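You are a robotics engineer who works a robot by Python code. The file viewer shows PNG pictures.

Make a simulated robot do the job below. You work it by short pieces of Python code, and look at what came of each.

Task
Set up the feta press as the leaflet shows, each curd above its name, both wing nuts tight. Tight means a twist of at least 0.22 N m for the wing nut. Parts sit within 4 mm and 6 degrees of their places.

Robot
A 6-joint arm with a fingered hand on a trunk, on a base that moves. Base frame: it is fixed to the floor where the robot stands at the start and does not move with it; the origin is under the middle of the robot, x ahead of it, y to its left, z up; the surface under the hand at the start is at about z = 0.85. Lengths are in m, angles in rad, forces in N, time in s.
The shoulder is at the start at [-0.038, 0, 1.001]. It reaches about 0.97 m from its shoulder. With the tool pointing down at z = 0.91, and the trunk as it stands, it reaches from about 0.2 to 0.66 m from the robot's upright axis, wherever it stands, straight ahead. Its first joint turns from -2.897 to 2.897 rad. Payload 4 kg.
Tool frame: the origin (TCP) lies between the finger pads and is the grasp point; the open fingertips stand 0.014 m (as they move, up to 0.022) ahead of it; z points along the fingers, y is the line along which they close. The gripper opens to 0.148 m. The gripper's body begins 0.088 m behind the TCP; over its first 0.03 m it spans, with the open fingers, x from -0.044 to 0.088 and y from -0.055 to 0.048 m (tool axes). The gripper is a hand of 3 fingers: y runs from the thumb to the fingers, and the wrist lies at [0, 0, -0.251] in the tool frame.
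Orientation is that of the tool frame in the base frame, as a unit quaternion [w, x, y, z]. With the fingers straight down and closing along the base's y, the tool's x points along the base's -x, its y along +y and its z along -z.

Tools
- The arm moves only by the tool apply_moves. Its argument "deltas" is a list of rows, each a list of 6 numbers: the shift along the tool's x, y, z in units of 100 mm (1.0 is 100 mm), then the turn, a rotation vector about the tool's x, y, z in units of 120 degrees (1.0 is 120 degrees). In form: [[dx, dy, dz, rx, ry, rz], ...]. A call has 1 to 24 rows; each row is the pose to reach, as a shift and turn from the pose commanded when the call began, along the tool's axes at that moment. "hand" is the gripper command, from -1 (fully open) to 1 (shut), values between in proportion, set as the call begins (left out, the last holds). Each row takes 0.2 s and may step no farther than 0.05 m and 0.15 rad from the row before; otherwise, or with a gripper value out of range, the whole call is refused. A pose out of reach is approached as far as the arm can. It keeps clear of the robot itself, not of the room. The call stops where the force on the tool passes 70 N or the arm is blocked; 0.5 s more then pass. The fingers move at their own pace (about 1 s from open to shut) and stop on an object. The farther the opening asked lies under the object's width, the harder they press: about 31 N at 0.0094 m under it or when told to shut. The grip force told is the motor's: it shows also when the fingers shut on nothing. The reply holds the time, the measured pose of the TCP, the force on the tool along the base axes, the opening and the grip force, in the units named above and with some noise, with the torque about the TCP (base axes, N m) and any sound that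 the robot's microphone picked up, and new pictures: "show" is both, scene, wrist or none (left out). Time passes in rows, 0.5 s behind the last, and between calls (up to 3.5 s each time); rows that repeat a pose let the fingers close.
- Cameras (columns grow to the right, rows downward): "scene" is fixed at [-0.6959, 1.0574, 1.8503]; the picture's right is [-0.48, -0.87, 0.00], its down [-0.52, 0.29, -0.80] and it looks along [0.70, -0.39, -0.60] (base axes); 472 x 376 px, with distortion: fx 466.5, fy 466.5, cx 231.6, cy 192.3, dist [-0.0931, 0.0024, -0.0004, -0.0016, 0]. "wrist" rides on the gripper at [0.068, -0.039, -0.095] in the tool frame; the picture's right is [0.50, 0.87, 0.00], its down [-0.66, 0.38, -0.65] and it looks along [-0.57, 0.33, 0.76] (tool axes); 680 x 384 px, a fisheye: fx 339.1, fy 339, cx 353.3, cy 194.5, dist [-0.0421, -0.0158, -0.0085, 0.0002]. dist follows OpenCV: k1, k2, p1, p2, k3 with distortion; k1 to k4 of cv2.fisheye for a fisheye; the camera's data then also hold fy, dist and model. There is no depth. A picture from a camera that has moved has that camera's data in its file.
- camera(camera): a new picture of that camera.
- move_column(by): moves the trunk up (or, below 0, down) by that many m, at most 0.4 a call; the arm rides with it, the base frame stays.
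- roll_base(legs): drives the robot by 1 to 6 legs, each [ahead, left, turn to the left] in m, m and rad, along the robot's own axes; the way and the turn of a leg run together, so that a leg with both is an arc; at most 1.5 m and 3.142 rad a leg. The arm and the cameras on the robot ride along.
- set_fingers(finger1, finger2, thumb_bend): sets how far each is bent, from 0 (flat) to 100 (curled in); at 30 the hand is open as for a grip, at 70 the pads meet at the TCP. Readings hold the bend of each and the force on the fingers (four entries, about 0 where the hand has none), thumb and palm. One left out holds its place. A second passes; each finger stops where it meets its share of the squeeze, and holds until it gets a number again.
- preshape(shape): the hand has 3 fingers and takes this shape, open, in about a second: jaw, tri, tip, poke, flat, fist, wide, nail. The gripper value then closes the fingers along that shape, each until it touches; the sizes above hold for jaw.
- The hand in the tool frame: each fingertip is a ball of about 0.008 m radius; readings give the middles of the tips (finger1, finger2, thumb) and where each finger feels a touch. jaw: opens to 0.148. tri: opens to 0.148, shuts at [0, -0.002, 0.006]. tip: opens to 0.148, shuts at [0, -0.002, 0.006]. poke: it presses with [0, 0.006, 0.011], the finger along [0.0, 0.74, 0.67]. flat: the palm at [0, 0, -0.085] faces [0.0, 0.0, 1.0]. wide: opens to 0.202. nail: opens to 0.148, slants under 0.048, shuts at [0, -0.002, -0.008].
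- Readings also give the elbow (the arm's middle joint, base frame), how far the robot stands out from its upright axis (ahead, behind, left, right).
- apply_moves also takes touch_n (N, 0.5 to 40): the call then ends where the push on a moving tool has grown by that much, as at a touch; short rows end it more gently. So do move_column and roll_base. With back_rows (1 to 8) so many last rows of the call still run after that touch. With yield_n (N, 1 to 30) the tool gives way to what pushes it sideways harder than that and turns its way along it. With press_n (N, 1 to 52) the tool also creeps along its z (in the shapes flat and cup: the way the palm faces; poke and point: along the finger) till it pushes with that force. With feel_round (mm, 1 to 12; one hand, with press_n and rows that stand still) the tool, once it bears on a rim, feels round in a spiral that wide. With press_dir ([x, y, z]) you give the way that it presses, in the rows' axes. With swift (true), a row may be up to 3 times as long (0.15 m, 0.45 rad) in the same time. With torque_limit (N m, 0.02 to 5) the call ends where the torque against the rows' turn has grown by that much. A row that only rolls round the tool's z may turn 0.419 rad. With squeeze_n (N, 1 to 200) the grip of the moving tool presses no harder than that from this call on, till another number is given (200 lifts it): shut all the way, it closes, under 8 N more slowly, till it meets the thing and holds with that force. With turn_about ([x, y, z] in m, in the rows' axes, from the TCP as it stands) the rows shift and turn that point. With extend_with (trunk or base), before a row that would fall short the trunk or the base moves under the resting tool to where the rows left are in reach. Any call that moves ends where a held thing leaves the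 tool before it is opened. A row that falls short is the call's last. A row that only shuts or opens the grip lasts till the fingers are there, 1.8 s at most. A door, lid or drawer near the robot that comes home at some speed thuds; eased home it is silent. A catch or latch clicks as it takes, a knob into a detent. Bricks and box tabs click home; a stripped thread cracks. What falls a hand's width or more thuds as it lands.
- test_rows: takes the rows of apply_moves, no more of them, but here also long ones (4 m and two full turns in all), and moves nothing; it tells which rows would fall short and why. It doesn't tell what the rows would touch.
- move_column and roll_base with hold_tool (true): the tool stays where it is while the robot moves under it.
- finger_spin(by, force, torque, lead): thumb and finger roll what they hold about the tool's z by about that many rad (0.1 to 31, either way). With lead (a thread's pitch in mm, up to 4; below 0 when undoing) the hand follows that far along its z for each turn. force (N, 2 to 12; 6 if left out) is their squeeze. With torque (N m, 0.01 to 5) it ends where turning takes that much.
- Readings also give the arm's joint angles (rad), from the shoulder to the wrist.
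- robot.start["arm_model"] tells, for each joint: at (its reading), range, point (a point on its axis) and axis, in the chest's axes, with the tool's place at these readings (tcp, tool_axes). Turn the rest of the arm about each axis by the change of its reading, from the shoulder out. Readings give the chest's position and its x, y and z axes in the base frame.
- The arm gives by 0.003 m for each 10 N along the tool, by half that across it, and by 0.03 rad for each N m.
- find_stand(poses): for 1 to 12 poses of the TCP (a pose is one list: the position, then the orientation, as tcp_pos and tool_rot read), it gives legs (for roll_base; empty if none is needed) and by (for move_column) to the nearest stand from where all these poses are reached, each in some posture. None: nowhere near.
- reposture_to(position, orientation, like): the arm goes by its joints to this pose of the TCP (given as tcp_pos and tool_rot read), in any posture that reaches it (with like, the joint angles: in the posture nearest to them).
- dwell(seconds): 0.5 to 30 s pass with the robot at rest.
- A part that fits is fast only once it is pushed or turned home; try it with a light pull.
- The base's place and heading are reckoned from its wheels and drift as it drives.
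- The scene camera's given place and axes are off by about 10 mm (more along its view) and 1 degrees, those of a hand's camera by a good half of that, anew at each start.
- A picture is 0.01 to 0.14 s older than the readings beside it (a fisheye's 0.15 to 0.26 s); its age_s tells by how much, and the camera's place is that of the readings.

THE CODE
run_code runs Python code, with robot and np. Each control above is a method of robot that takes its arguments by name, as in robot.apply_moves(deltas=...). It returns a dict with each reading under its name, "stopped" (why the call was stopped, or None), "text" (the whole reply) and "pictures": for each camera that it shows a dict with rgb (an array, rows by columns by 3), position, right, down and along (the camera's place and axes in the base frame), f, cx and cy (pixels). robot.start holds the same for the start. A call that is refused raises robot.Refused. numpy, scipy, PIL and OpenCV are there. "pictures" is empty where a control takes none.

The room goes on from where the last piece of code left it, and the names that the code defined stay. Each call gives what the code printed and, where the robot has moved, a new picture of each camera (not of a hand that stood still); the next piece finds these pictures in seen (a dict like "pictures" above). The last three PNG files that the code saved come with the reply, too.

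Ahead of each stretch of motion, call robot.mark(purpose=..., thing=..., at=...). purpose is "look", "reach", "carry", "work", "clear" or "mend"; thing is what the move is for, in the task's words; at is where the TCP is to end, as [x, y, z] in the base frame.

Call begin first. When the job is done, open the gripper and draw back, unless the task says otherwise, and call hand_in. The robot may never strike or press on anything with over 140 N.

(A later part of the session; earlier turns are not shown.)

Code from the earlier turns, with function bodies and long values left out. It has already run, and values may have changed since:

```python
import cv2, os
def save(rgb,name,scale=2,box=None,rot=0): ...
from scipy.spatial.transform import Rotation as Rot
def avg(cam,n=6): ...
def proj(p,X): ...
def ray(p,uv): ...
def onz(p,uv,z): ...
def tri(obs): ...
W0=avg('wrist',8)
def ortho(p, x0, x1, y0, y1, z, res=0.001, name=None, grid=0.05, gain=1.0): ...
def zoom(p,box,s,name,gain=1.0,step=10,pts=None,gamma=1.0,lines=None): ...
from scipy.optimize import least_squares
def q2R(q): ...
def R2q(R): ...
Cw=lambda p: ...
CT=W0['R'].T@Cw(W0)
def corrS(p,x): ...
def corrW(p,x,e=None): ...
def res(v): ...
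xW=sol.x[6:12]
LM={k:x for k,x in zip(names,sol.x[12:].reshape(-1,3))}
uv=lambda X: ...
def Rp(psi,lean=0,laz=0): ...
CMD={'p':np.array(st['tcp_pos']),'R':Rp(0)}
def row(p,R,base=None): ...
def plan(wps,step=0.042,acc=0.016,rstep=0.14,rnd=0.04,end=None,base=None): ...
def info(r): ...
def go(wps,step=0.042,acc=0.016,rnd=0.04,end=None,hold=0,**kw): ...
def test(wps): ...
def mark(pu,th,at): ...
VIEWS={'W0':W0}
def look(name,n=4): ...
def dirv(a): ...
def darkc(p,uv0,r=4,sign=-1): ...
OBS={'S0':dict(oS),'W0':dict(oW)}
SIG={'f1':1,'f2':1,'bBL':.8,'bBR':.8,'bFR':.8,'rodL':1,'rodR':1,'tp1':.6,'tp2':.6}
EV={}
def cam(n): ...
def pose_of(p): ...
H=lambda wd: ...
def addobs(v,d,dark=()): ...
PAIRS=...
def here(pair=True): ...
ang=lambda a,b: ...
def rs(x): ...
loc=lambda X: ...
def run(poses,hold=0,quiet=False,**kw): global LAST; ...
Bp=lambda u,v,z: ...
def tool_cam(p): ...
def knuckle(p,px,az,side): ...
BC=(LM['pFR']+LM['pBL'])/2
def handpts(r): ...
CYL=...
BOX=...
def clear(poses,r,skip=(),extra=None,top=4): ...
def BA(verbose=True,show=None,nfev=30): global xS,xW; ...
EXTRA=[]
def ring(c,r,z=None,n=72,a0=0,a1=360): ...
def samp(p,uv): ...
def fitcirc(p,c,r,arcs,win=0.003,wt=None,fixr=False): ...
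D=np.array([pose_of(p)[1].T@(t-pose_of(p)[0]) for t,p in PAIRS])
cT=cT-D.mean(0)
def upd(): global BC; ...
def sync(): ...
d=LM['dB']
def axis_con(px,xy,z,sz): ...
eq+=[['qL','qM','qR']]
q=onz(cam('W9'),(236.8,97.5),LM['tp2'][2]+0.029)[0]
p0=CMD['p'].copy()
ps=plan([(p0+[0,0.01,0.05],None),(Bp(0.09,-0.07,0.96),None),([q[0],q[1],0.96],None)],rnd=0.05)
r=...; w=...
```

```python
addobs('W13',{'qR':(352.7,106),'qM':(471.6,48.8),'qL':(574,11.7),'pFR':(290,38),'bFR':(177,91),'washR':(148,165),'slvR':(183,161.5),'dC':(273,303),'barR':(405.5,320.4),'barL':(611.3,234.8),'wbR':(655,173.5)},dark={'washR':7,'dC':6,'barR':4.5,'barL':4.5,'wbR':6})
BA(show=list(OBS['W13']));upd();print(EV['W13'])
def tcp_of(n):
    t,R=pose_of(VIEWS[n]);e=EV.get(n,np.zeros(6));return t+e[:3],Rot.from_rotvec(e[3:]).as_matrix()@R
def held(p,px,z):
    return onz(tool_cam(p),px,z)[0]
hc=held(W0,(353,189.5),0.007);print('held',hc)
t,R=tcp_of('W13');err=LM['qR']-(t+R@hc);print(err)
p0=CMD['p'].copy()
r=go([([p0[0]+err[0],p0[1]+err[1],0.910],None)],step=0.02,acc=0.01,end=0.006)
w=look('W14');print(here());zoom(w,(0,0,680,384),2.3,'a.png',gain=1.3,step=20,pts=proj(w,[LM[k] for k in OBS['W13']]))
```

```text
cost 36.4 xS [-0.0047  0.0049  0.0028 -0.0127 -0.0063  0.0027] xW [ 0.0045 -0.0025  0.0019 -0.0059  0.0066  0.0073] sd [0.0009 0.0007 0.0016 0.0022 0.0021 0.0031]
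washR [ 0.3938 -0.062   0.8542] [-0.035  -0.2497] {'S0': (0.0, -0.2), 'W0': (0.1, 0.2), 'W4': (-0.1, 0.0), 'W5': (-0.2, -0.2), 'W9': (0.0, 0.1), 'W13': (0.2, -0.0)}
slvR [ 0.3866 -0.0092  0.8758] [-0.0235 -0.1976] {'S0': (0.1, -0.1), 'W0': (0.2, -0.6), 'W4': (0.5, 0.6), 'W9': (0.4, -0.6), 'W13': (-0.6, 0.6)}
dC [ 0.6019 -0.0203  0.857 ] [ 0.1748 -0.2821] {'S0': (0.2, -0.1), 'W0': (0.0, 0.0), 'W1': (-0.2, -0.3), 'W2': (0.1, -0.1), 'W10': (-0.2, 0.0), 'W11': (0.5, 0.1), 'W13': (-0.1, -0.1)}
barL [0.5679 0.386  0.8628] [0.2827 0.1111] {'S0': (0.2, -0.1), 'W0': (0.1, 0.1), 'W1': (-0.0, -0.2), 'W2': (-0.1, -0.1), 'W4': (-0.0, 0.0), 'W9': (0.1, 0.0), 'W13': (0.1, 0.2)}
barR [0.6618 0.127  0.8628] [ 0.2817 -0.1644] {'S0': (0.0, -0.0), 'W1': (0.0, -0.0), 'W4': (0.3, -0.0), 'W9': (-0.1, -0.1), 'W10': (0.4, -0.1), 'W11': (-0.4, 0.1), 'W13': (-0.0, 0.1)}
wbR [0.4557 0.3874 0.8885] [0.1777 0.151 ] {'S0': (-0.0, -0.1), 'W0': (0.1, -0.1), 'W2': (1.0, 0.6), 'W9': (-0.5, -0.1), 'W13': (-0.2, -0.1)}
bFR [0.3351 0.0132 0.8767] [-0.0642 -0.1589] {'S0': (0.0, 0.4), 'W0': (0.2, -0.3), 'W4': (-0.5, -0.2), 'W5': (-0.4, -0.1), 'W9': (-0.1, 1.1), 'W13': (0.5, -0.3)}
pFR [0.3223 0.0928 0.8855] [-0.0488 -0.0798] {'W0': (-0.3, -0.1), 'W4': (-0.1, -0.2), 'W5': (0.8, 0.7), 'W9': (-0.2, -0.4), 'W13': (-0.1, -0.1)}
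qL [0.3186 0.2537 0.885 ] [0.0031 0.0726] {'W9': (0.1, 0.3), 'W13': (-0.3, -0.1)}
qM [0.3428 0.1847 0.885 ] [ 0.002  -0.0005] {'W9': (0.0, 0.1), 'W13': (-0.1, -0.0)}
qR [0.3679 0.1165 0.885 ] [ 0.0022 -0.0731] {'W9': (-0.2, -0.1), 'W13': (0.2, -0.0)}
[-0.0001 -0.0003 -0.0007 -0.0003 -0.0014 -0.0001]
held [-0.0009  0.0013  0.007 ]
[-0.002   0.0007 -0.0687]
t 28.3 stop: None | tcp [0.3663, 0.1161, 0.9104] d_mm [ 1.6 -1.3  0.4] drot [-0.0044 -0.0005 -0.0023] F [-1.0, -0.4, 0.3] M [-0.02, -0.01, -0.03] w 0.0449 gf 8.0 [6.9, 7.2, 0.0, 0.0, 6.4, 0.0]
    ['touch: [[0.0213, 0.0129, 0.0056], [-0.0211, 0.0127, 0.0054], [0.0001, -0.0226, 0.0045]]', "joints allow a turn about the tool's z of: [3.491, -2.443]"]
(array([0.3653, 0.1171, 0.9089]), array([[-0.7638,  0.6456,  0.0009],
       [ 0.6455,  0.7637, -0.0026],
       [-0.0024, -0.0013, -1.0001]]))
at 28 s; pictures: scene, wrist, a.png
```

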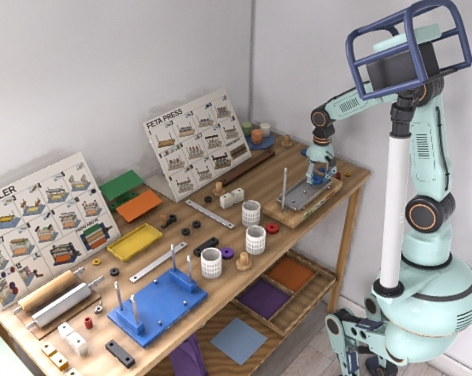

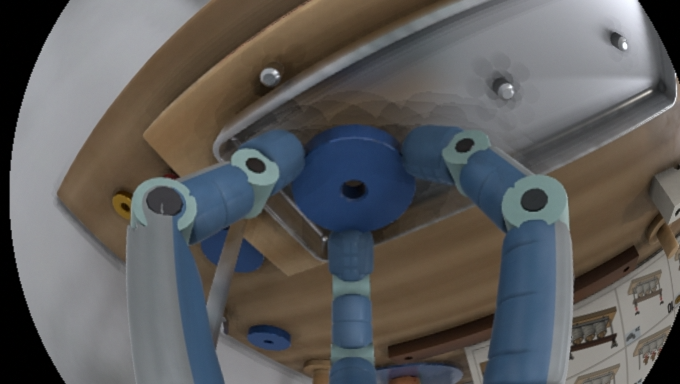

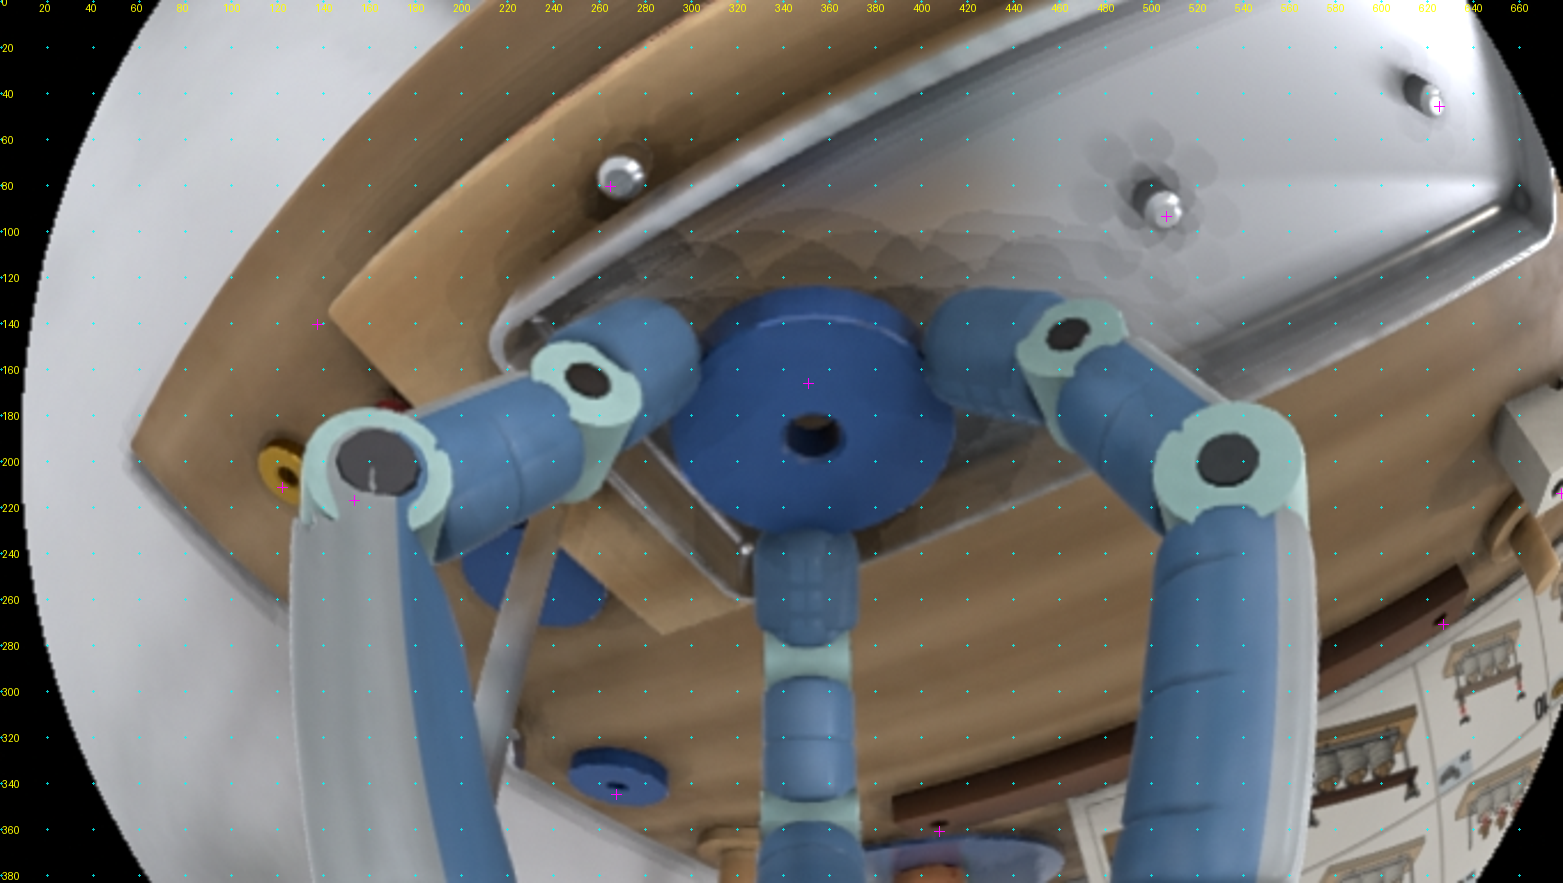

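```python
old=VIEWS['W14']
r=robot.camera(camera='wrist');print({k:v for k,v in r.items() if k!='pictures'},r['pictures']['wrist']['age_s'])
w=look('W14');print(here(),np.abs(old['rgb']-w['rgb']).mean())
zoom(w,(0,0,680,384),2.3,'a.png',gain=1.3,step=20,pts=proj(w,[LM[k] for k in OBS['W13']]))
```

```text
{'stopped': None, 'text': 'taken', 'taken': ''} 0.192
(array([0.3653, 0.1171, 0.9089]), array([[-0.7638,  0.6456,  0.0009],
       [ 0.6455,  0.7637, -0.0026],
       [-0.0024, -0.0013, -1.0001]])) 0.5841334124795752
at 28 s; pictures: a.png
```

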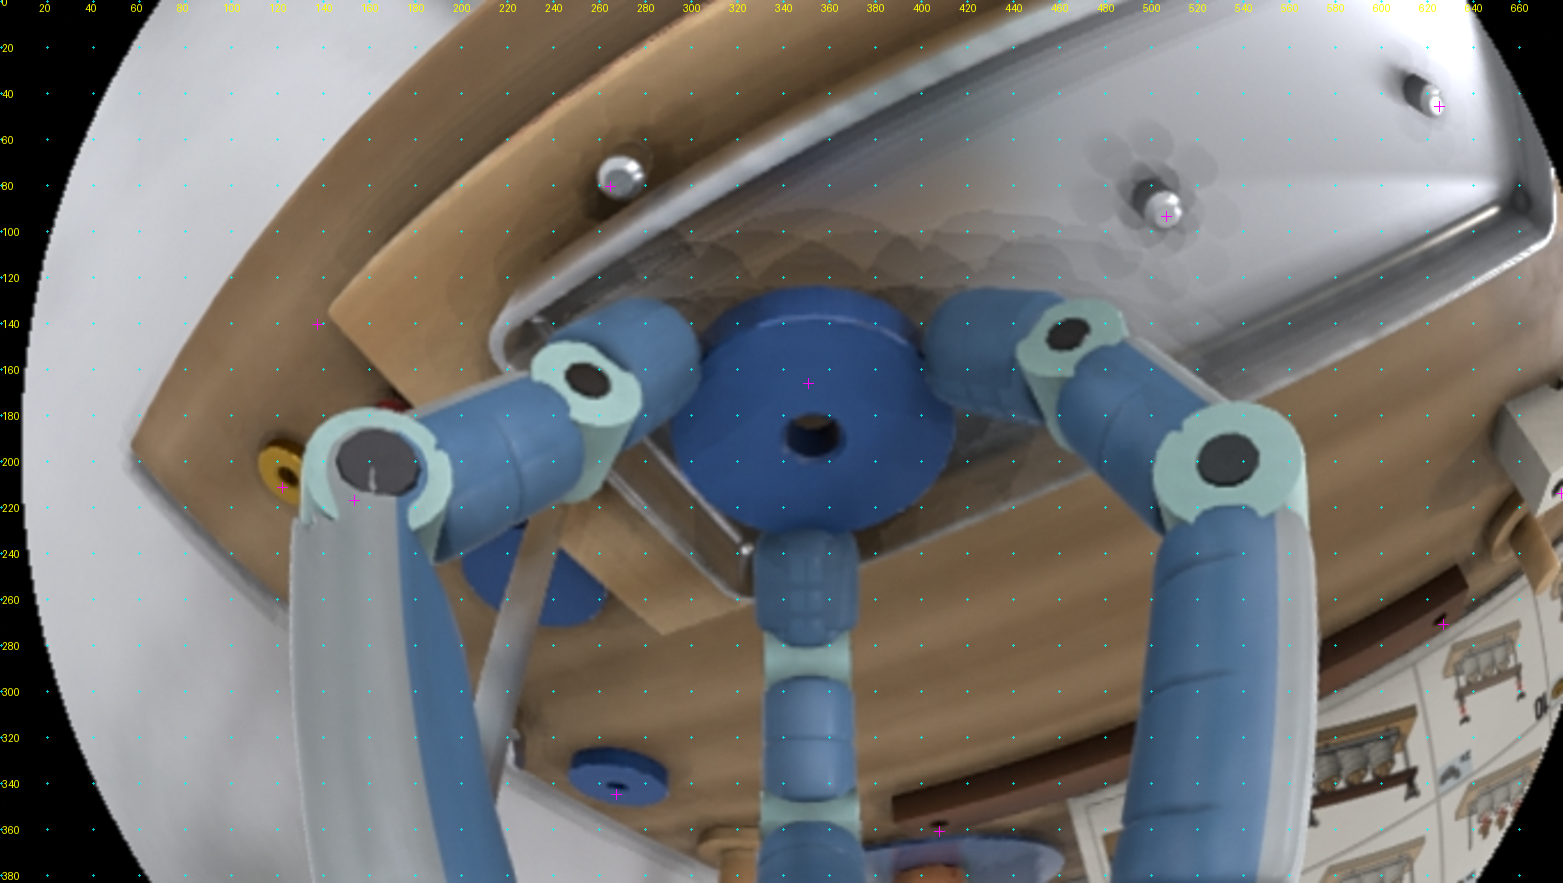

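```python
SE=np.array([0.001]*3+[0.0025,0.0025,0.004])
def pnp(n,o=None,verbose=True):
    o=o or OBS[n];ks=[k for k in o if k in LM];X=np.array([LM[k] for k in ks]);q=np.array([o[k] for k in ks]);sg=np.array([SIG.get(k,0.4) for k in ks])
    f=lambda e:np.r_[((proj(corrW(VIEWS[n],xW,e),X)-q)/sg[:,None]).ravel(),e/SE]
    s=least_squares(f,np.zeros(6),loss='soft_l1',x_scale=0.001);EV[n]=s.x
    if verbose: print('pnp',s.x,'sd',np.sqrt(np.diag(np.linalg.inv(s.jac.T@s.jac)))[:3],{k:tuple(r.round(1).tolist()) for k,r in zip(ks,proj(cam(n),X)-q)})
    return cam(n)
addobs('W14',{'qM':(505.5,90.3),'qL':(622.7,43.2),'pFR':(269.3,76.5),'bFR':(142,134.3),'washR':(124.3,206.5),'dC':(267.5,341.3),'barR':(408,357.5),'barL':(625.5,268.8),'bBR':(287.5,275)},dark={'washR':5,'dC':6,'barR':3.5,'barL':4})
w=pnp('W14')
t,R=tcp_of('W14');print(t,'err',LM['qR']-(t+R@hc))
BA(show=['qR','qM','qL']);upd();hc=held(W0,(353,189.5),0.007)
t,R=tcp_of('W14');print(t,hc,'err',LM['qR']-(t+R@hc));print({k:v.round(4) for k,v in EV.items()})
```

```text
pnp [ 0.     -0.0008  0.0038 -0.0021 -0.001   0.0019] sd [0.0002 0.0002 0.0002] {'qM': (-0.1, -0.4), 'qL': (-0.2, 0.6), 'pFR': (0.2, -0.5), 'bFR': (-0.1, 1.2), 'washR': (-0.3, 0.1), 'dC': (0.3, -0.1), 'barR': (-0.1, -0.0), 'barL': (0.2, 0.1), 'bBR': (-0.0, 0.8)}
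[0.3653 0.1163 0.9127] err [ 0.001  -0.0002 -0.0207]
cost 44.5 xS [-0.0055  0.0056  0.0033 -0.0117 -0.0071  0.0021] xW [ 0.0043 -0.0024  0.0024 -0.0068  0.0057  0.008 ] sd [0.0009 0.0006 0.0015 0.0021 0.0019 0.0029]
qL [0.3188 0.2533 0.8855] [0.0025 0.0721] {'W9': (0.2, 0.1), 'W13': (-0.2, -0.4), 'W14': (-0.0, 0.3)}
qM [0.3429 0.1846 0.8855] [ 0.0016 -0.0007] {'W9': (-0.1, 0.2), 'W13': (0.0, 0.0), 'W14': (-0.0, -0.2)}
qR [0.3678 0.1168 0.8855] [ 0.0016 -0.0729] {'W9': (-0.3, -0.1), 'W13': (0.2, -0.0)}
[0.3653 0.1167 0.9126] [-0.001   0.0013  0.007 ] err [ 0.0008 -0.0002 -0.0201]
{'W0': array([-0.0002,  0.0002,  0.    ,  0.0008, -0.0001,  0.0007]), 'W1': array([-0.0003, -0.0003, -0.0002, -0.0008,  0.001 , -0.0013]), 'W2': array([-0.0006, -0.    ,  0.0001, -0.0009,  0.0002,  0.    ]), 'W4': array([ 0.0011,  0.0006,  0.0004, -0.0003,  0.    ,  0.001 ]), 'W5': array([ 0.0001,  0.0002, -0.0003,  0.0005,  0.0003,  0.0007]), 'W9': array([ 0.0004, -0.0005, -0.0001,  0.0004,  0.0006, -0.0055]), 'W10': array([-0.0002,  0.0008,  0.001 ,  0.0006, -0.0006, -0.0002]), 'W11': array([ 0.0005, -0.0003, -0.0005, -0.    , -0.0001, -0.0004]), 'W13': array([-0.0002, -0.0001, -0.0009,  0.0002, -0.0012, -0.0003]), 'W14': array([ 0.    , -0.0005,  0.0037, -0.0011, -0.0002,  0.0015])}
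at 28 s; pictures: none, as the robot has not moved
```

```python
p0=CMD['p'].copy()
r=go([(p0+[0.0008,-0.0002,-0.004],None),(p0+[0.0008,-0.0002,-0.021],None)],step=0.003,acc=0.003,touch_n=3,rnd=0.002)
print(r['fingertips'])
w=look('W15');print(here());zoom(w,(170,60,540,320),4,'a.png',gain=1.3,step=10,pts=proj(w,[LM[k] for k in OBS['W13']]))
```

```text
t 29.6 stop: stopped in row 4: the force on the tool changed by as much as was asked; the commanded pose now lies on the row's line, as far along as the tool got | tcp [0.3657, 0.1158, 0.905] d_mm [ 0.3 -1.4  0.4] drot [-0.0044 -0.0005 -0.0023] F [-1.3, 0.5, 0.3] M [-0.04, 0.03, -0.03] w 0.0448 gf 8.2 [7.9, 6.2, 0.0, 0.0, 6.1, 0.1]
    ['touch: [[0.0204, 0.0123, 0.006], [-0.0206, 0.0125, 0.0053], [0.0005, -0.0229, 0.0055]]', "joints allow a turn about the tool's z of: [3.491, -2.443]", "stopped in row 4: the force on the tool changed by as much as was asked; the commanded pose now lies on the row's line, as far along as the tool got"]
[[0.0259, 0.0151, 0.0053], [-0.0252, 0.0149, 0.0052], [-0.0002, -0.0287, 0.0054]]
(array([0.3671, 0.1164, 0.9046]), array([[-0.7641,  0.6453,  0.0008],
       [ 0.6453,  0.764 , -0.0037],
       [-0.003 , -0.0023, -1.0001]]))
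at 30 s; pictures: scene, wrist, a.png
```

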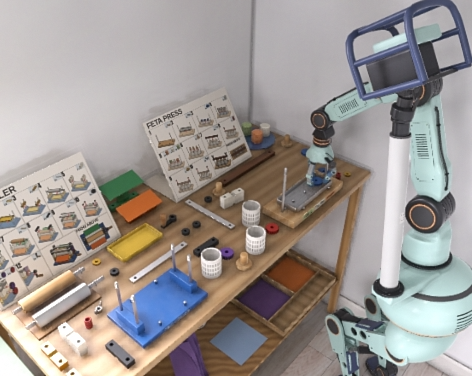

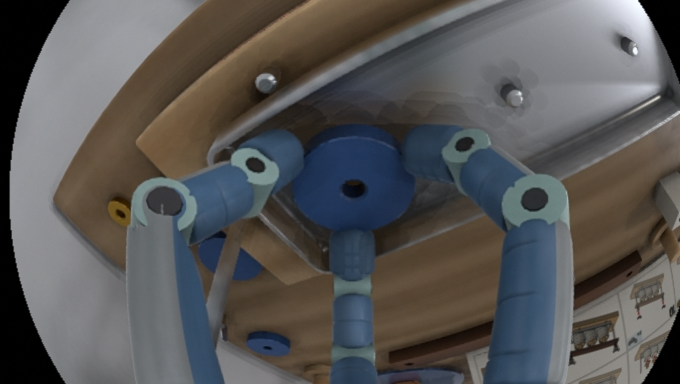

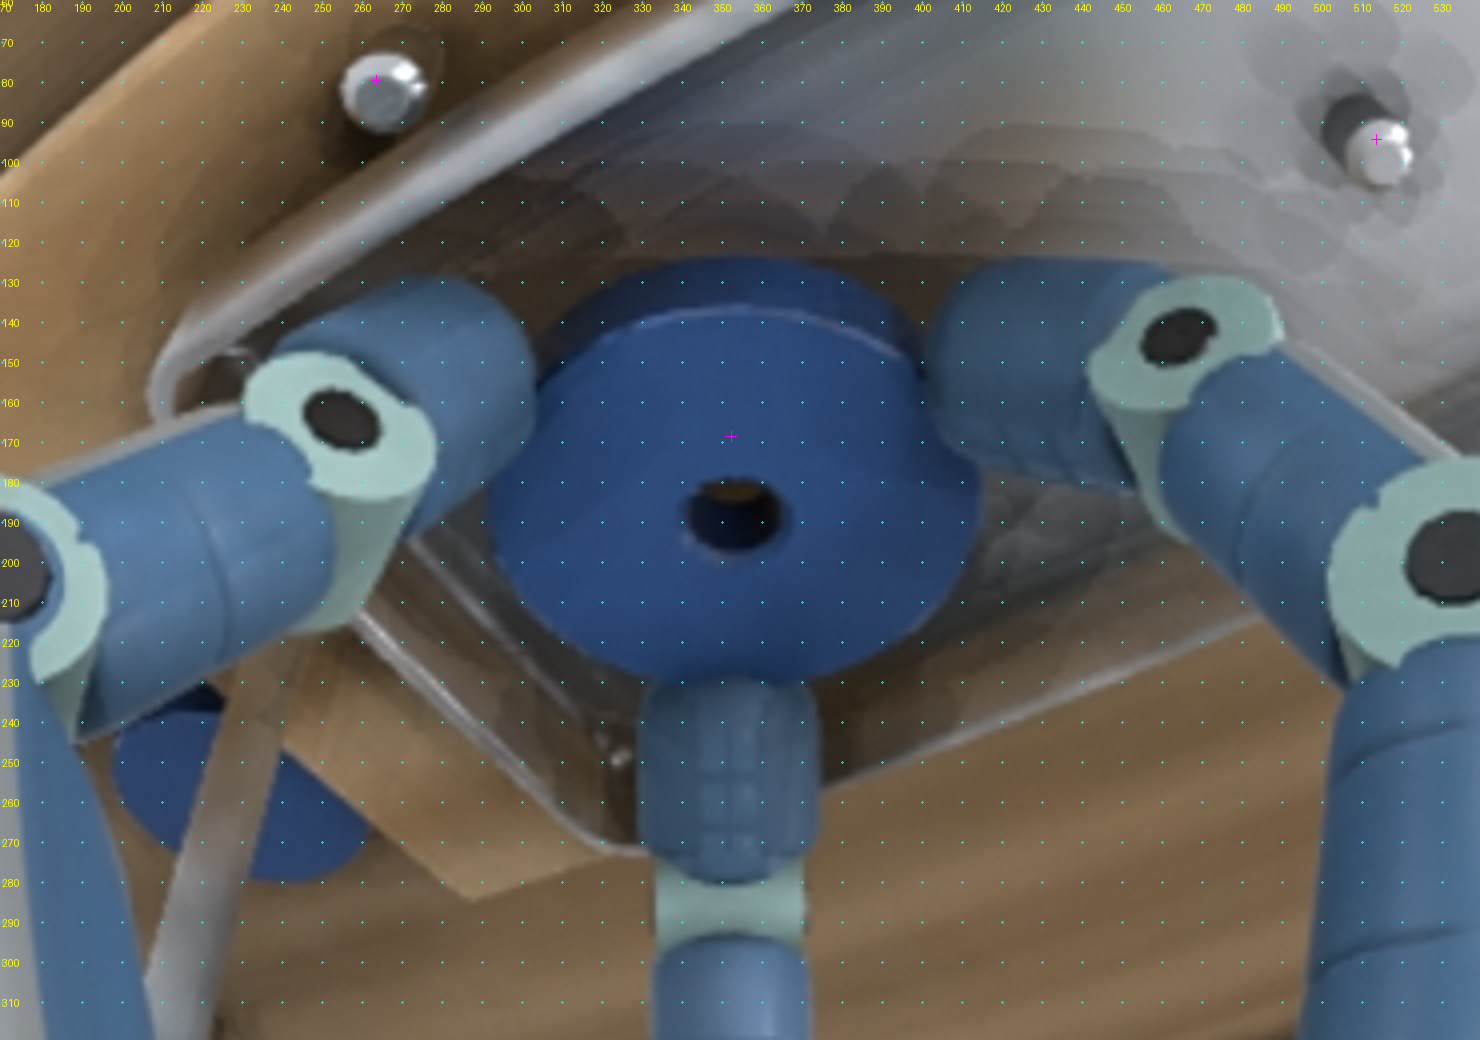

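```python
def auto(n,names,r=None,dark=True):
    w=cam(n) if n in EV else corrW(VIEWS[n],xW)
    return {k:tuple(darkc(VIEWS[n],proj(w,LM[k])[0],r=rr).round(2)) for k,rr in names.items()}
addobs('W15',{'qM':(514.5,97.5),'pFR':(265.3,82.8),'bBR':(287.3,284.3),'bFR':(136,143),'qL':(632,47)})
OBS['W15'].update(auto('W15',{'washR':5,'dC':6,'barL':4}))
w=pnp('W15');t,R=tcp_of('W15');print(t,'err',LM['qR']-(t+R@hc))
print(knuckle(VIEWS['W15'],(464,143.5),30,-1),knuckle(VIEWS['W15'],(534,199),30,-1))
X=loc(t+handpts(0.029)[:,:3]@R.T)[:36];print(X[X[:,2]<0.93])
zoom(w,(0,0,680,384),2.3,'a.png',gain=1.3,step=20,pts=proj(w,[LM[k] for k in OBS['W15']]))
S2=avg('scene',6);zoom(S2,(285,140,350,205),18,'b.png',gain=1.1)
```

```text
pnp [-0.0013 -0.0002  0.0002  0.0008 -0.0002  0.0004] sd [0.0002 0.0002 0.0003] {'qM': (-0.7, -0.5), 'pFR': (0.1, -0.4), 'bBR': (-0.7, 0.3), 'bFR': (-0.8, -0.2), 'qL': (0.4, 1.6), 'washR': (0.1, 0.1), 'dC': (0.6, 0.0), 'barL': (-0.1, 0.0)}
[0.3658 0.1162 0.9048] err [ 0.0003  0.0003 -0.0123]
[ 0.0444 -0.0097] [ 0.0543 -0.0406]
[[-0.0009 -0.0439  0.8987]
 [-0.0009 -0.0406  0.9044]
 [-0.0009 -0.0374  0.9102]
 [-0.0009 -0.0341  0.9159]
 [-0.0008 -0.0308  0.9217]
 [-0.0008 -0.0286  0.9294]
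 [ 0.024  -0.0875  0.8988]
 [ 0.0268 -0.0892  0.9046]
 [ 0.0296 -0.0908  0.9103]
 [ 0.0324 -0.0924  0.9161]
 [ 0.0352 -0.094   0.9219]
 [ 0.0372 -0.0951  0.9296]
 [-0.0262 -0.0873  0.8988]
 [-0.0291 -0.0889  0.9046]
 [-0.0319 -0.0905  0.9103]
 [-0.0347 -0.0921  0.9161]
 [-0.0375 -0.0937  0.9219]
 [-0.0395 -0.0947  0.9296]]
at 30 s; pictures: a.png, b.png
```

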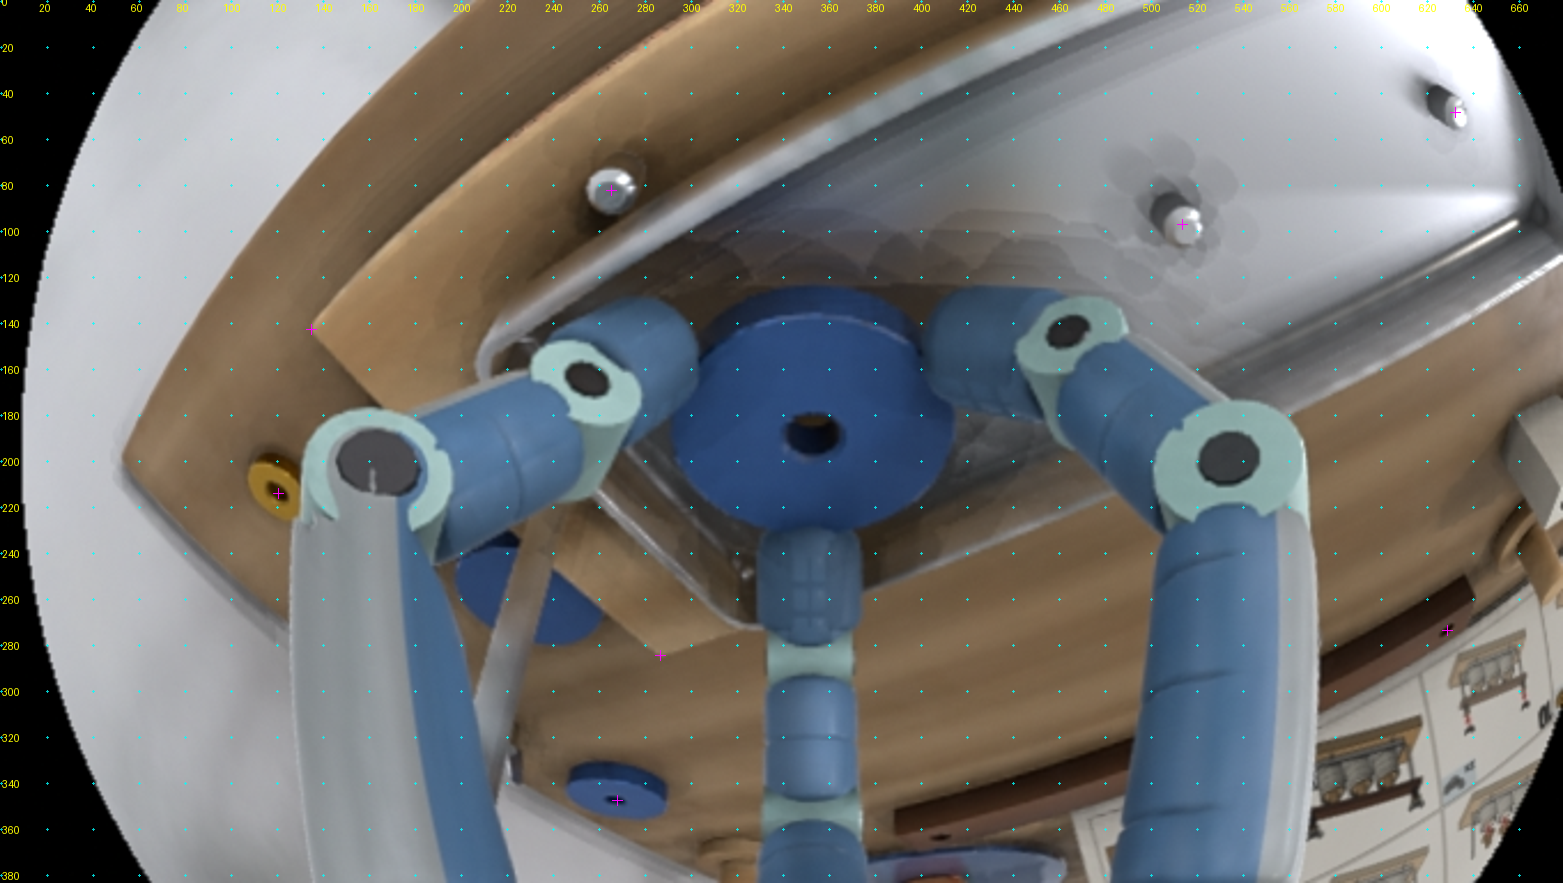

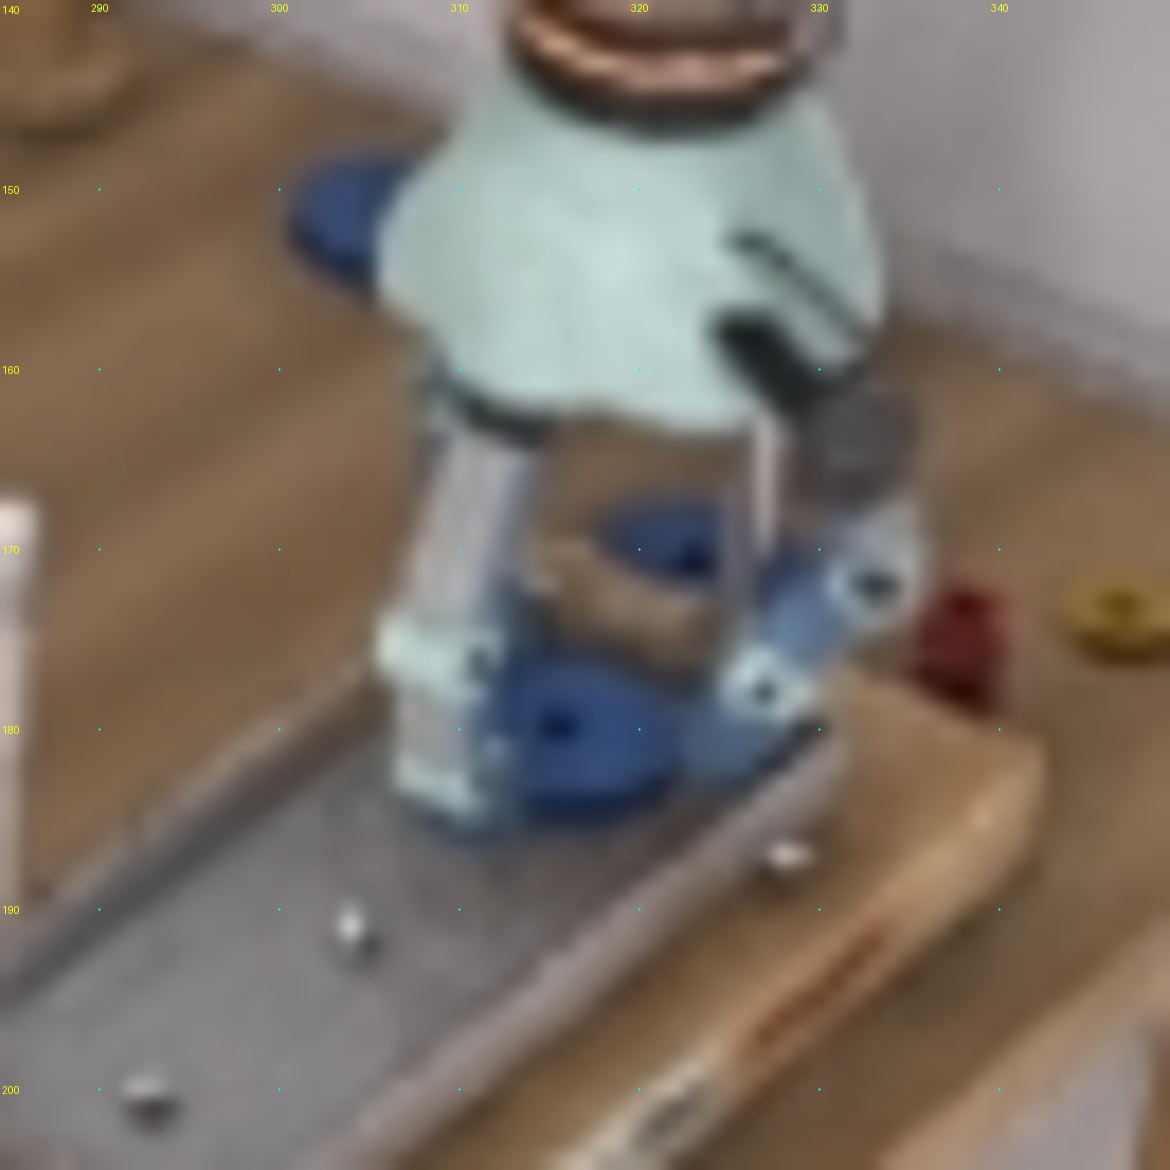

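```python
p0=CMD['p'].copy()
r=go([(p0+[0,0,-0.013],None)],step=0.002,acc=0.002,touch_n=7)
print(r['fingertips'])
w=look('W16');print(here());zoom(w,(170,60,540,320),4,'a.png',gain=1.3,step=10,pts=proj(w,[LM[k] for k in OBS['W13']]))
```

```text
t 31.3 stop: stopped in row 6: the force on the tool changed by as much as was asked; the commanded pose now lies on the row's line, as far along as the tool got | tcp [0.3649, 0.1155, 0.899] d_mm [-0.5 -1.7 -1. ] drot [-0.0039 -0.005  -0.0023] F [-1.5, -0.9, 1.3] M [-0.02, -0.08, -0.01] w 0.0442 gf 8.2 [7.0, 9.6, 0.0, 0.0, 6.4, 0.1]
    ['touch: [[0.0212, 0.0124, 0.0057], [-0.0251, 0.0147, 0.004], [0.0, -0.023, 0.0064]]', "joints allow a turn about the tool's z of: [3.491, -2.443]", "stopped in row 6: the force on the tool changed by as much as was asked; the commanded pose now lies on the row's line, as far along as the tool got"]
[[0.0259, 0.0151, 0.0053], [-0.0253, 0.014, 0.0065], [0.0005, -0.0299, 0.0057]]
(array([0.3661, 0.1178, 0.9   ]), array([[-0.7634,  0.6459,  0.0046],
       [ 0.646 ,  0.7635, -0.0034],
       [-0.0056,  0.0005, -1.0001]]))
at 31 s; pictures: scene, wrist, a.png
```

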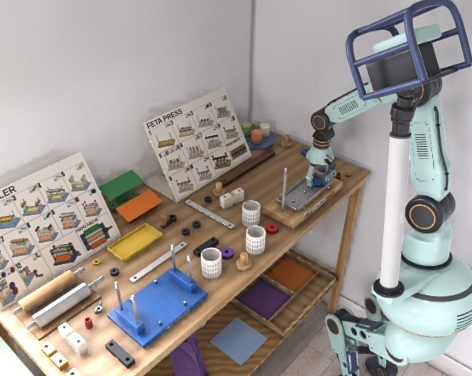

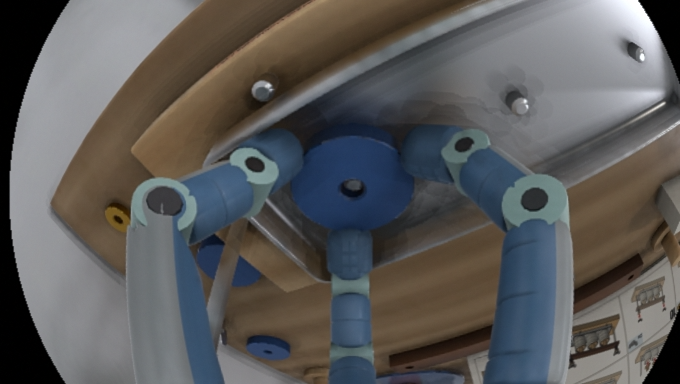

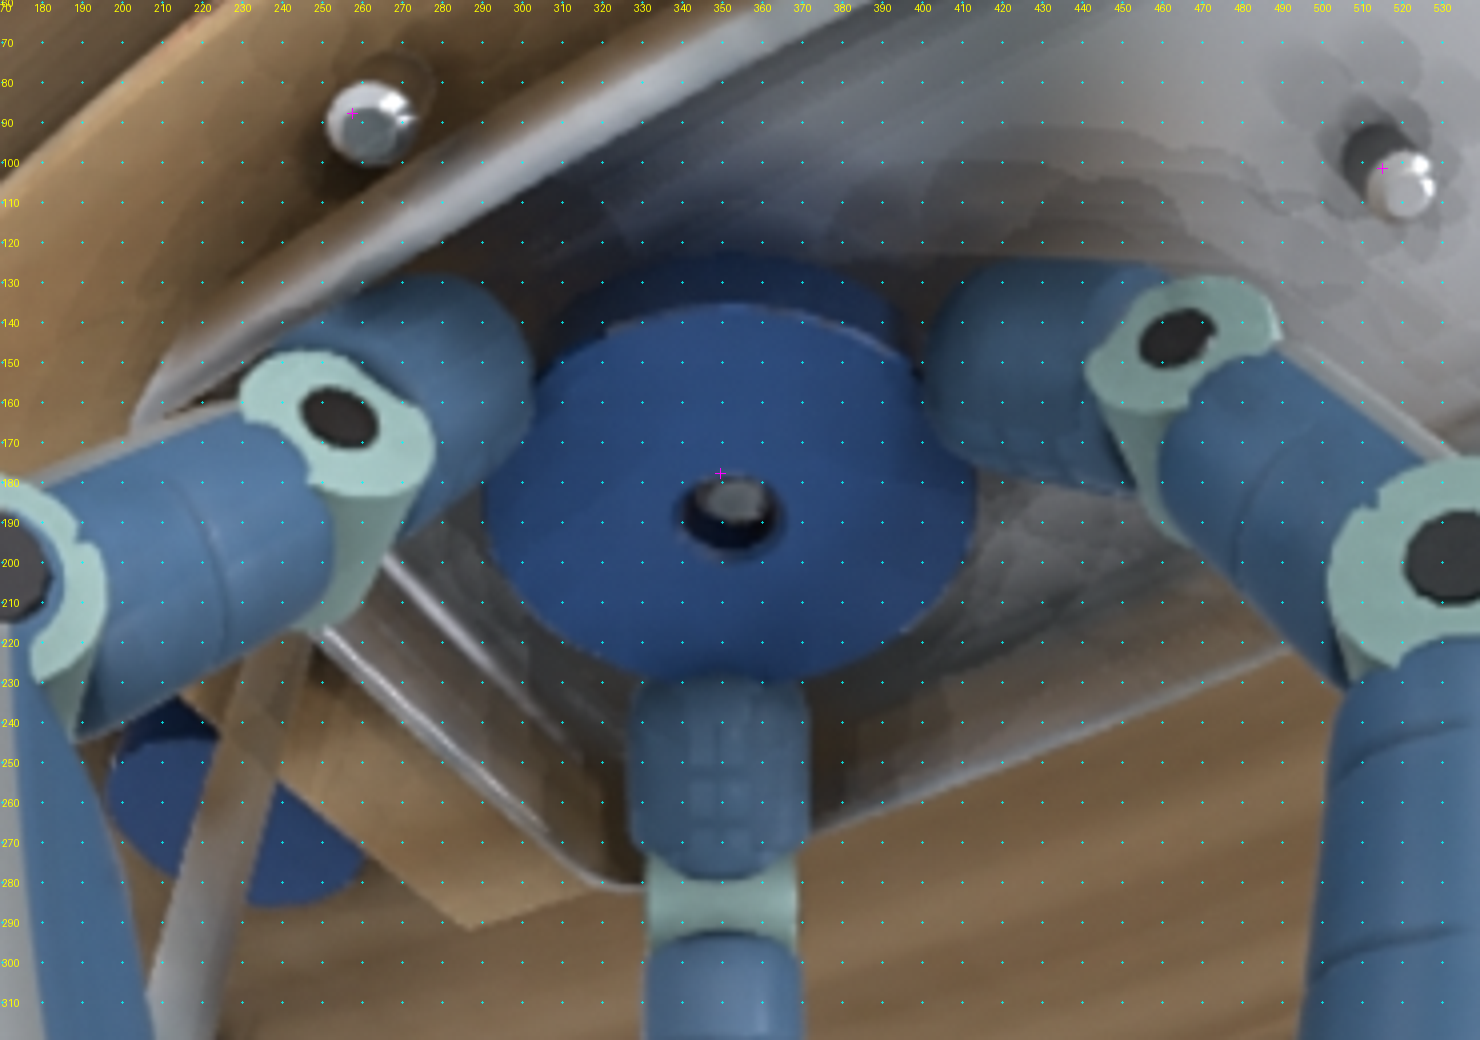

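```python
p0=CMD['p'].copy();R0=CMD['R']
mark('clear','blue disc',[p0[0],p0[1],0.95])
r=run([(p0+[0,0,z],R0) for z in (0.0005,0.002,0.004,0.008,0.018,0.032,0.045,0.052,0.052)],hand=H(0.054))
print(r['fingertips'])
w=look('W17');print(here());zoom(w,(170,30,540,290),4,'a.png',gain=1.3,step=10,pts=proj(w,[LM[k] for k in OBS['W13']]))
```

```text
t 33.9 stop: None | tcp [0.3667, 0.1148, 0.9498] d_mm [ 1.3 -2.4 -2.2] drot [-0.0019  0.0007 -0.0023] F [0.1, -0.2, 0.2] M [0.03, -0.01, 0.02] w 0.0539 gf 0.1 [0.0, 0.1, 0.0, 0.0, 0.1, 0.1]
    ["joints allow a turn about the tool's z of: [3.491, -2.443]"]
[[0.0301, 0.0169, 0.0068], [-0.0313, 0.0177, 0.0063], [-0.0002, -0.035, 0.0064]]
(array([0.3662, 0.1159, 0.9497]), array([[-0.7638,  0.6455,  0.0024],
       [ 0.6456,  0.7636, -0.0029],
       [-0.0037, -0.0006, -1.    ]]))
at 34 s; pictures: scene, wrist, a.png
```

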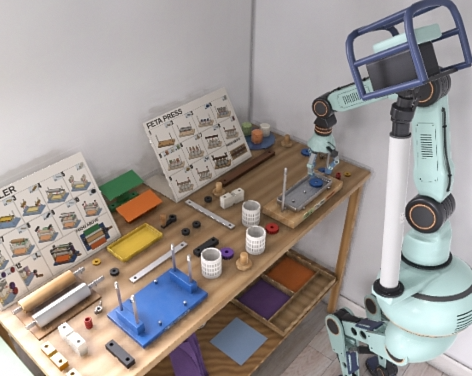

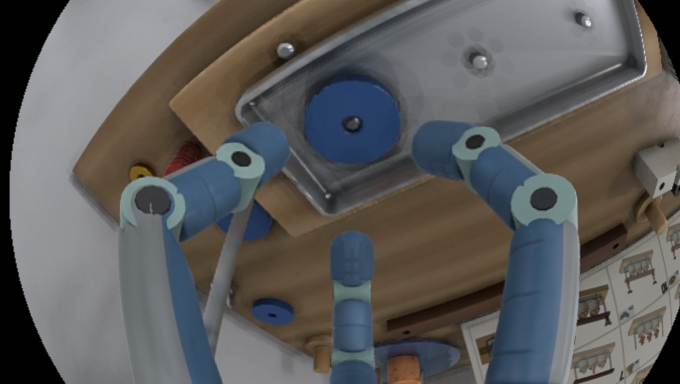

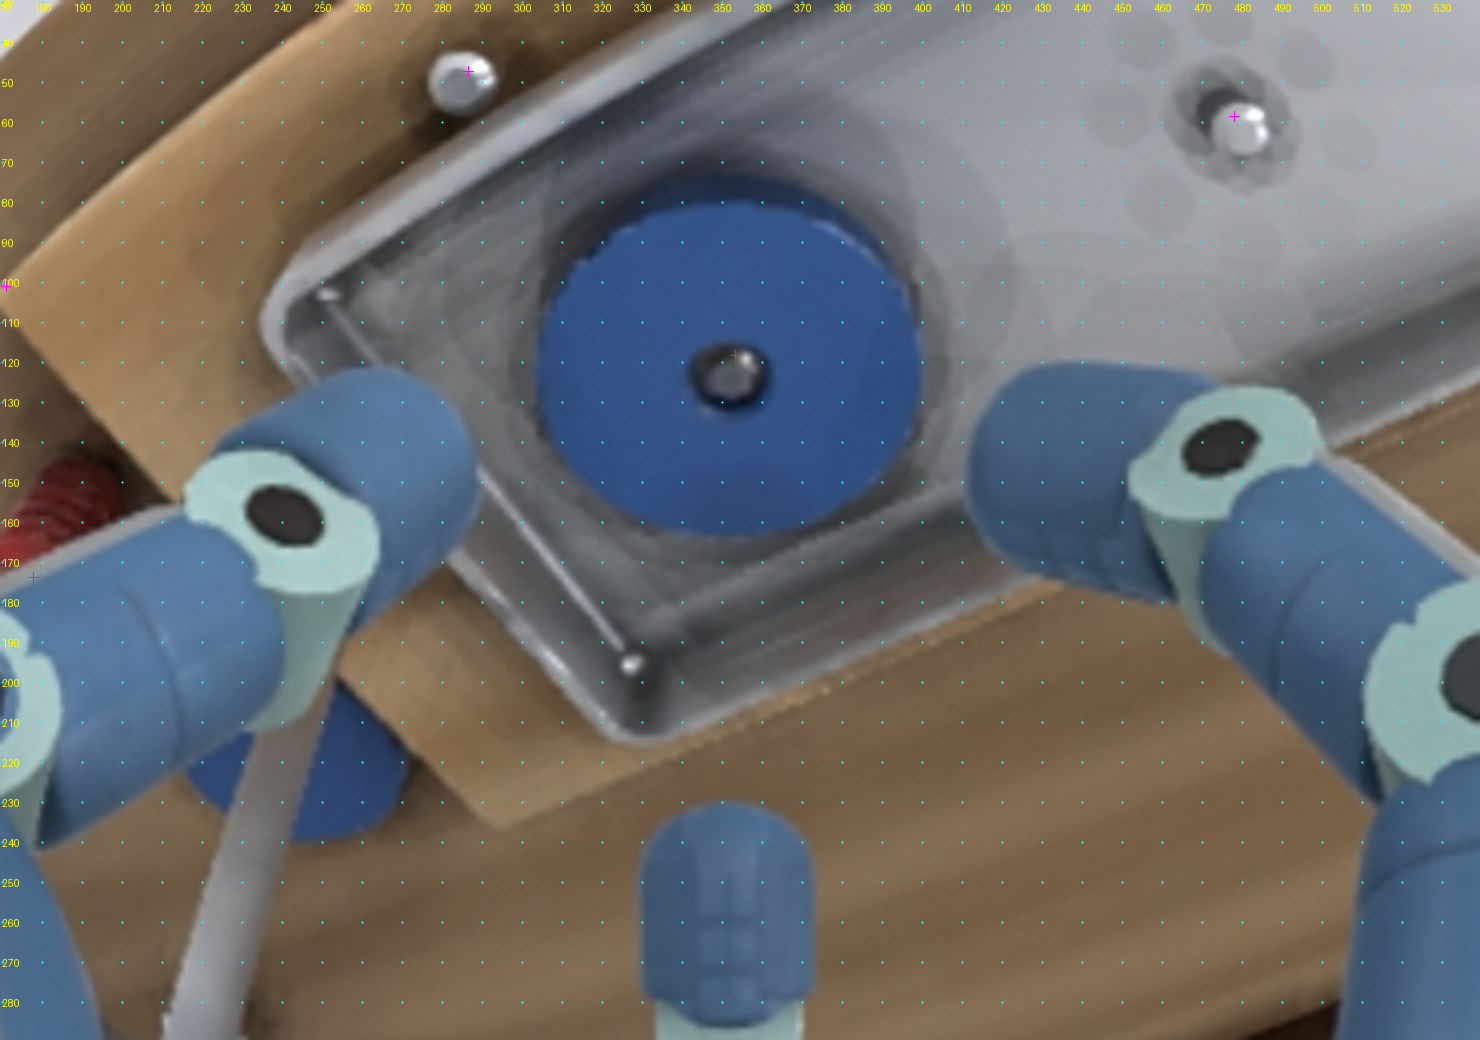

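```python
GONE={'dB','tp1','tp2','tp3','qR'}
def match(n,ks=None,half=8,srch=8,thr=0.8):
    c=cam(n);g=VIEWS[n]['rgb'].astype(np.float32);out={}
    for k in (ks or LM):
        if k in GONE: continue
        X=LM[k];q=proj(c,X)[0]
        if (X-c['position'])@c['along']<0.02 or not(half+2<q[0]<680-half-3 and half+2<q[1]<384-half-3) or np.hypot(q[0]-353,q[1]-194)>335: continue
        d=(X-c['position']);d/=np.linalg.norm(d)
        refs=[v for v in OBS if v!=n and v[0]!='S' and k in OBS[v] and v not in AUTO]
        if not refs: continue
        sc=lambda v:-(lambda e:e@d/np.linalg.norm(e))(X-cam(v)['position'])
        best=None
        for v in sorted(refs,key=sc)[:2]:
            cr=cam(v);q0=np.round(q).astype(int)
            yy,xx=np.mgrid[-half:half+1,-half:half+1];pp=np.stack([q[0]+xx.ravel(),q[1]+yy.ravel()],-1)
            T=samp(cr,proj(cr,onz(c,pp,X[2]))+(np.array(OBS[v][k])-proj(cr,X)[0])).reshape(2*half+1,2*half+1,3).astype(np.float32)
            x0,y0=max(0,q0[0]-half-srch),max(0,q0[1]-half-srch)
            M=cv2.matchTemplate(g[y0:q0[1]+half+srch+1,x0:q0[0]+half+srch+1],T,cv2.TM_CCOEFF_NORMED)
            j,i=np.unravel_index(np.argmax(M),M.shape)
            if 0<i<M.shape[1]-1 and 0<j<M.shape[0]-1 and M[j,i]>thr and (best is None or M[j,i]>best[0]):
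                dx=0.5*(M[j,i-1]-M[j,i+1])/(M[j,i-1]-2*M[j,i]+M[j,i+1]);dy=0.5*(M[j-1,i]-M[j+1,i])/(M[j-1,i]-2*M[j,i]+M[j+1,i])
                best=(M[j,i],(float(x0+i+half+dx),float(y0+j+half+dy)))
        if best: out[k]=best[1]
    return out
AUTO=set()
def locate(n,verbose=True):
    o=match(n)
    if len(o)<3: print('few landmarks',list(o))
    if not o: return cam(n)
    pnp(n,o,False)
    o={k:q for k,q in match(n,srch=3).items() if np.linalg.norm(proj(cam(n),LM[k])[0]-q)<2.2}
    if not o: EV.pop(n);return cam(n)
    VIEWS[n]['obs']=o
    return pnp(n,o,verbose)
w=locate('W17');print(tcp_of('W17')[0])
c,rr,_=fitcirc(w,[*LM['qR'][:2],0.888],0.0245,[(200,470)]);print(c,rr,loc(c))
w=locate('W16');print(tcp_of('W16')[0])
# room corner
S=cam('S0');w10=cam('W10')
def vplane(p,px):
    r_=ray(p,px)[0];n=np.array([-r_[1],r_[0]]);n/=np.linalg.norm(n);return n,n@p['position'][:2]
A=[vplane(S,(249.7,100)),vplane(w10,(391.3,379))]
X=np.linalg.solve([a[0] for a in A],[a[1] for a in A]);print('corner',X,loc(np.r_[X,0]))
print('skirting',loc(onz(S,[(340,297),(365,313),(440,357)],0.0)))
```

```text
pnp [-0.0003  0.0007 -0.0029 -0.0011  0.0003  0.0005] sd [0.0002 0.0002 0.0003] {'dC': (-0.0, -0.1), 'barL': (0.5, -0.0), 'wbR': (-0.2, -0.6), 'bBR': (-1.4, 0.5), 'bFR': (1.3, -0.3), 'barR': (-0.3, 0.1), 'pFR': (-0.0, 0.3), 'qL': (-0.0, 0.3), 'qM': (0.1, -0.2)}
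[0.366  0.1166 0.9468]
[0.368  0.1165 0.888 ] 0.024728624812306022 [ 0.0011 -0.0733  0.888 ]
pnp [-0.0009 -0.0015 -0.0008  0.0007 -0.      0.0009] sd [0.0002 0.0002 0.0002] {'washR': (0.2, 0.1), 'dC': (-0.5, -0.3), 'barL': (0.0, -0.1), 'bBR': (-0.7, 0.4), 'bFR': (0.3, 1.2), 'barR': (0.4, 0.1), 'pFR': (-0.0, -0.8), 'qL': (0.3, 1.2), 'qM': (-0.5, -0.5)}
[0.3652 0.1163 0.8992]
corner [0.9815 0.0329] [ 0.5484 -0.3629  0.    ]
skirting [[-0.0493 -0.4201  0.    ]
 [-0.2016 -0.4105  0.    ]
 [-0.6037 -0.4049  0.    ]]
at 34 s; pictures: none, as the robot has not moved
```

```python
BOX['wall']=(-1,1,-1,-0.36,3)
d=LM['dC'];p0=CMD['p'].copy()
ps=plan([(Bp(0.10,-0.078,0.955),None),([d[0],d[1],0.915],None)],rnd=0.06)
if clear(ps,0.04)>0.008:
    mark('reach','blue disc',[d[0],d[1],0.866])
    r=run(ps,hand=H(0.064))
    look('W18');w=locate('W18');t,R=tcp_of('W18');print(t,t-CMD['p'])
    c,rr,_=fitcirc(w,LM['dC'],0.0047,[(0,360)],win=0.003);print(c,rr,c-t)
    zoom(w,(0,0,680,384),2.3,'a.png',gain=1.3,step=20,pts=proj(w,[c]))
```

```text
10 rows [('rodR', (0.013, 0)), ('wall', (0.015, 9)), ('nutR', (0.028, 9)), ('f3', (0.038, 9))]
t 36.4 stop: None | tcp [0.6045, -0.0227, 0.9115] d_mm [ 2.1 -2.2 -3.5] drot [-0.0019  0.0007 -0.0023] F [0.1, 0.6, -0.1] M [-0.02, 0.01, -0.02] w 0.0631 gf 0.1 [0.0, 0.0, 0.0, 0.0, 0.1, 0.0]
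    ["joints allow a turn about the tool's z of: [3.84, -2.094]"]
pnp [-0.0008 -0.0016  0.0004  0.0002 -0.0002 -0.0086] sd [0.0003 0.0003 0.0005] {'dC': (0.1, -0.1), 'nutR': (-0.1, 0.0), 'cW': (-1.2, 0.6)}
[ 0.6031 -0.0229  0.9116] [ 0.0007 -0.0024 -0.0034]
[ 0.6027 -0.0205  0.8564] 0.004869133140520345 [-0.0004  0.0024 -0.0552]
at 36 s; pictures: scene, wrist, a.png
```

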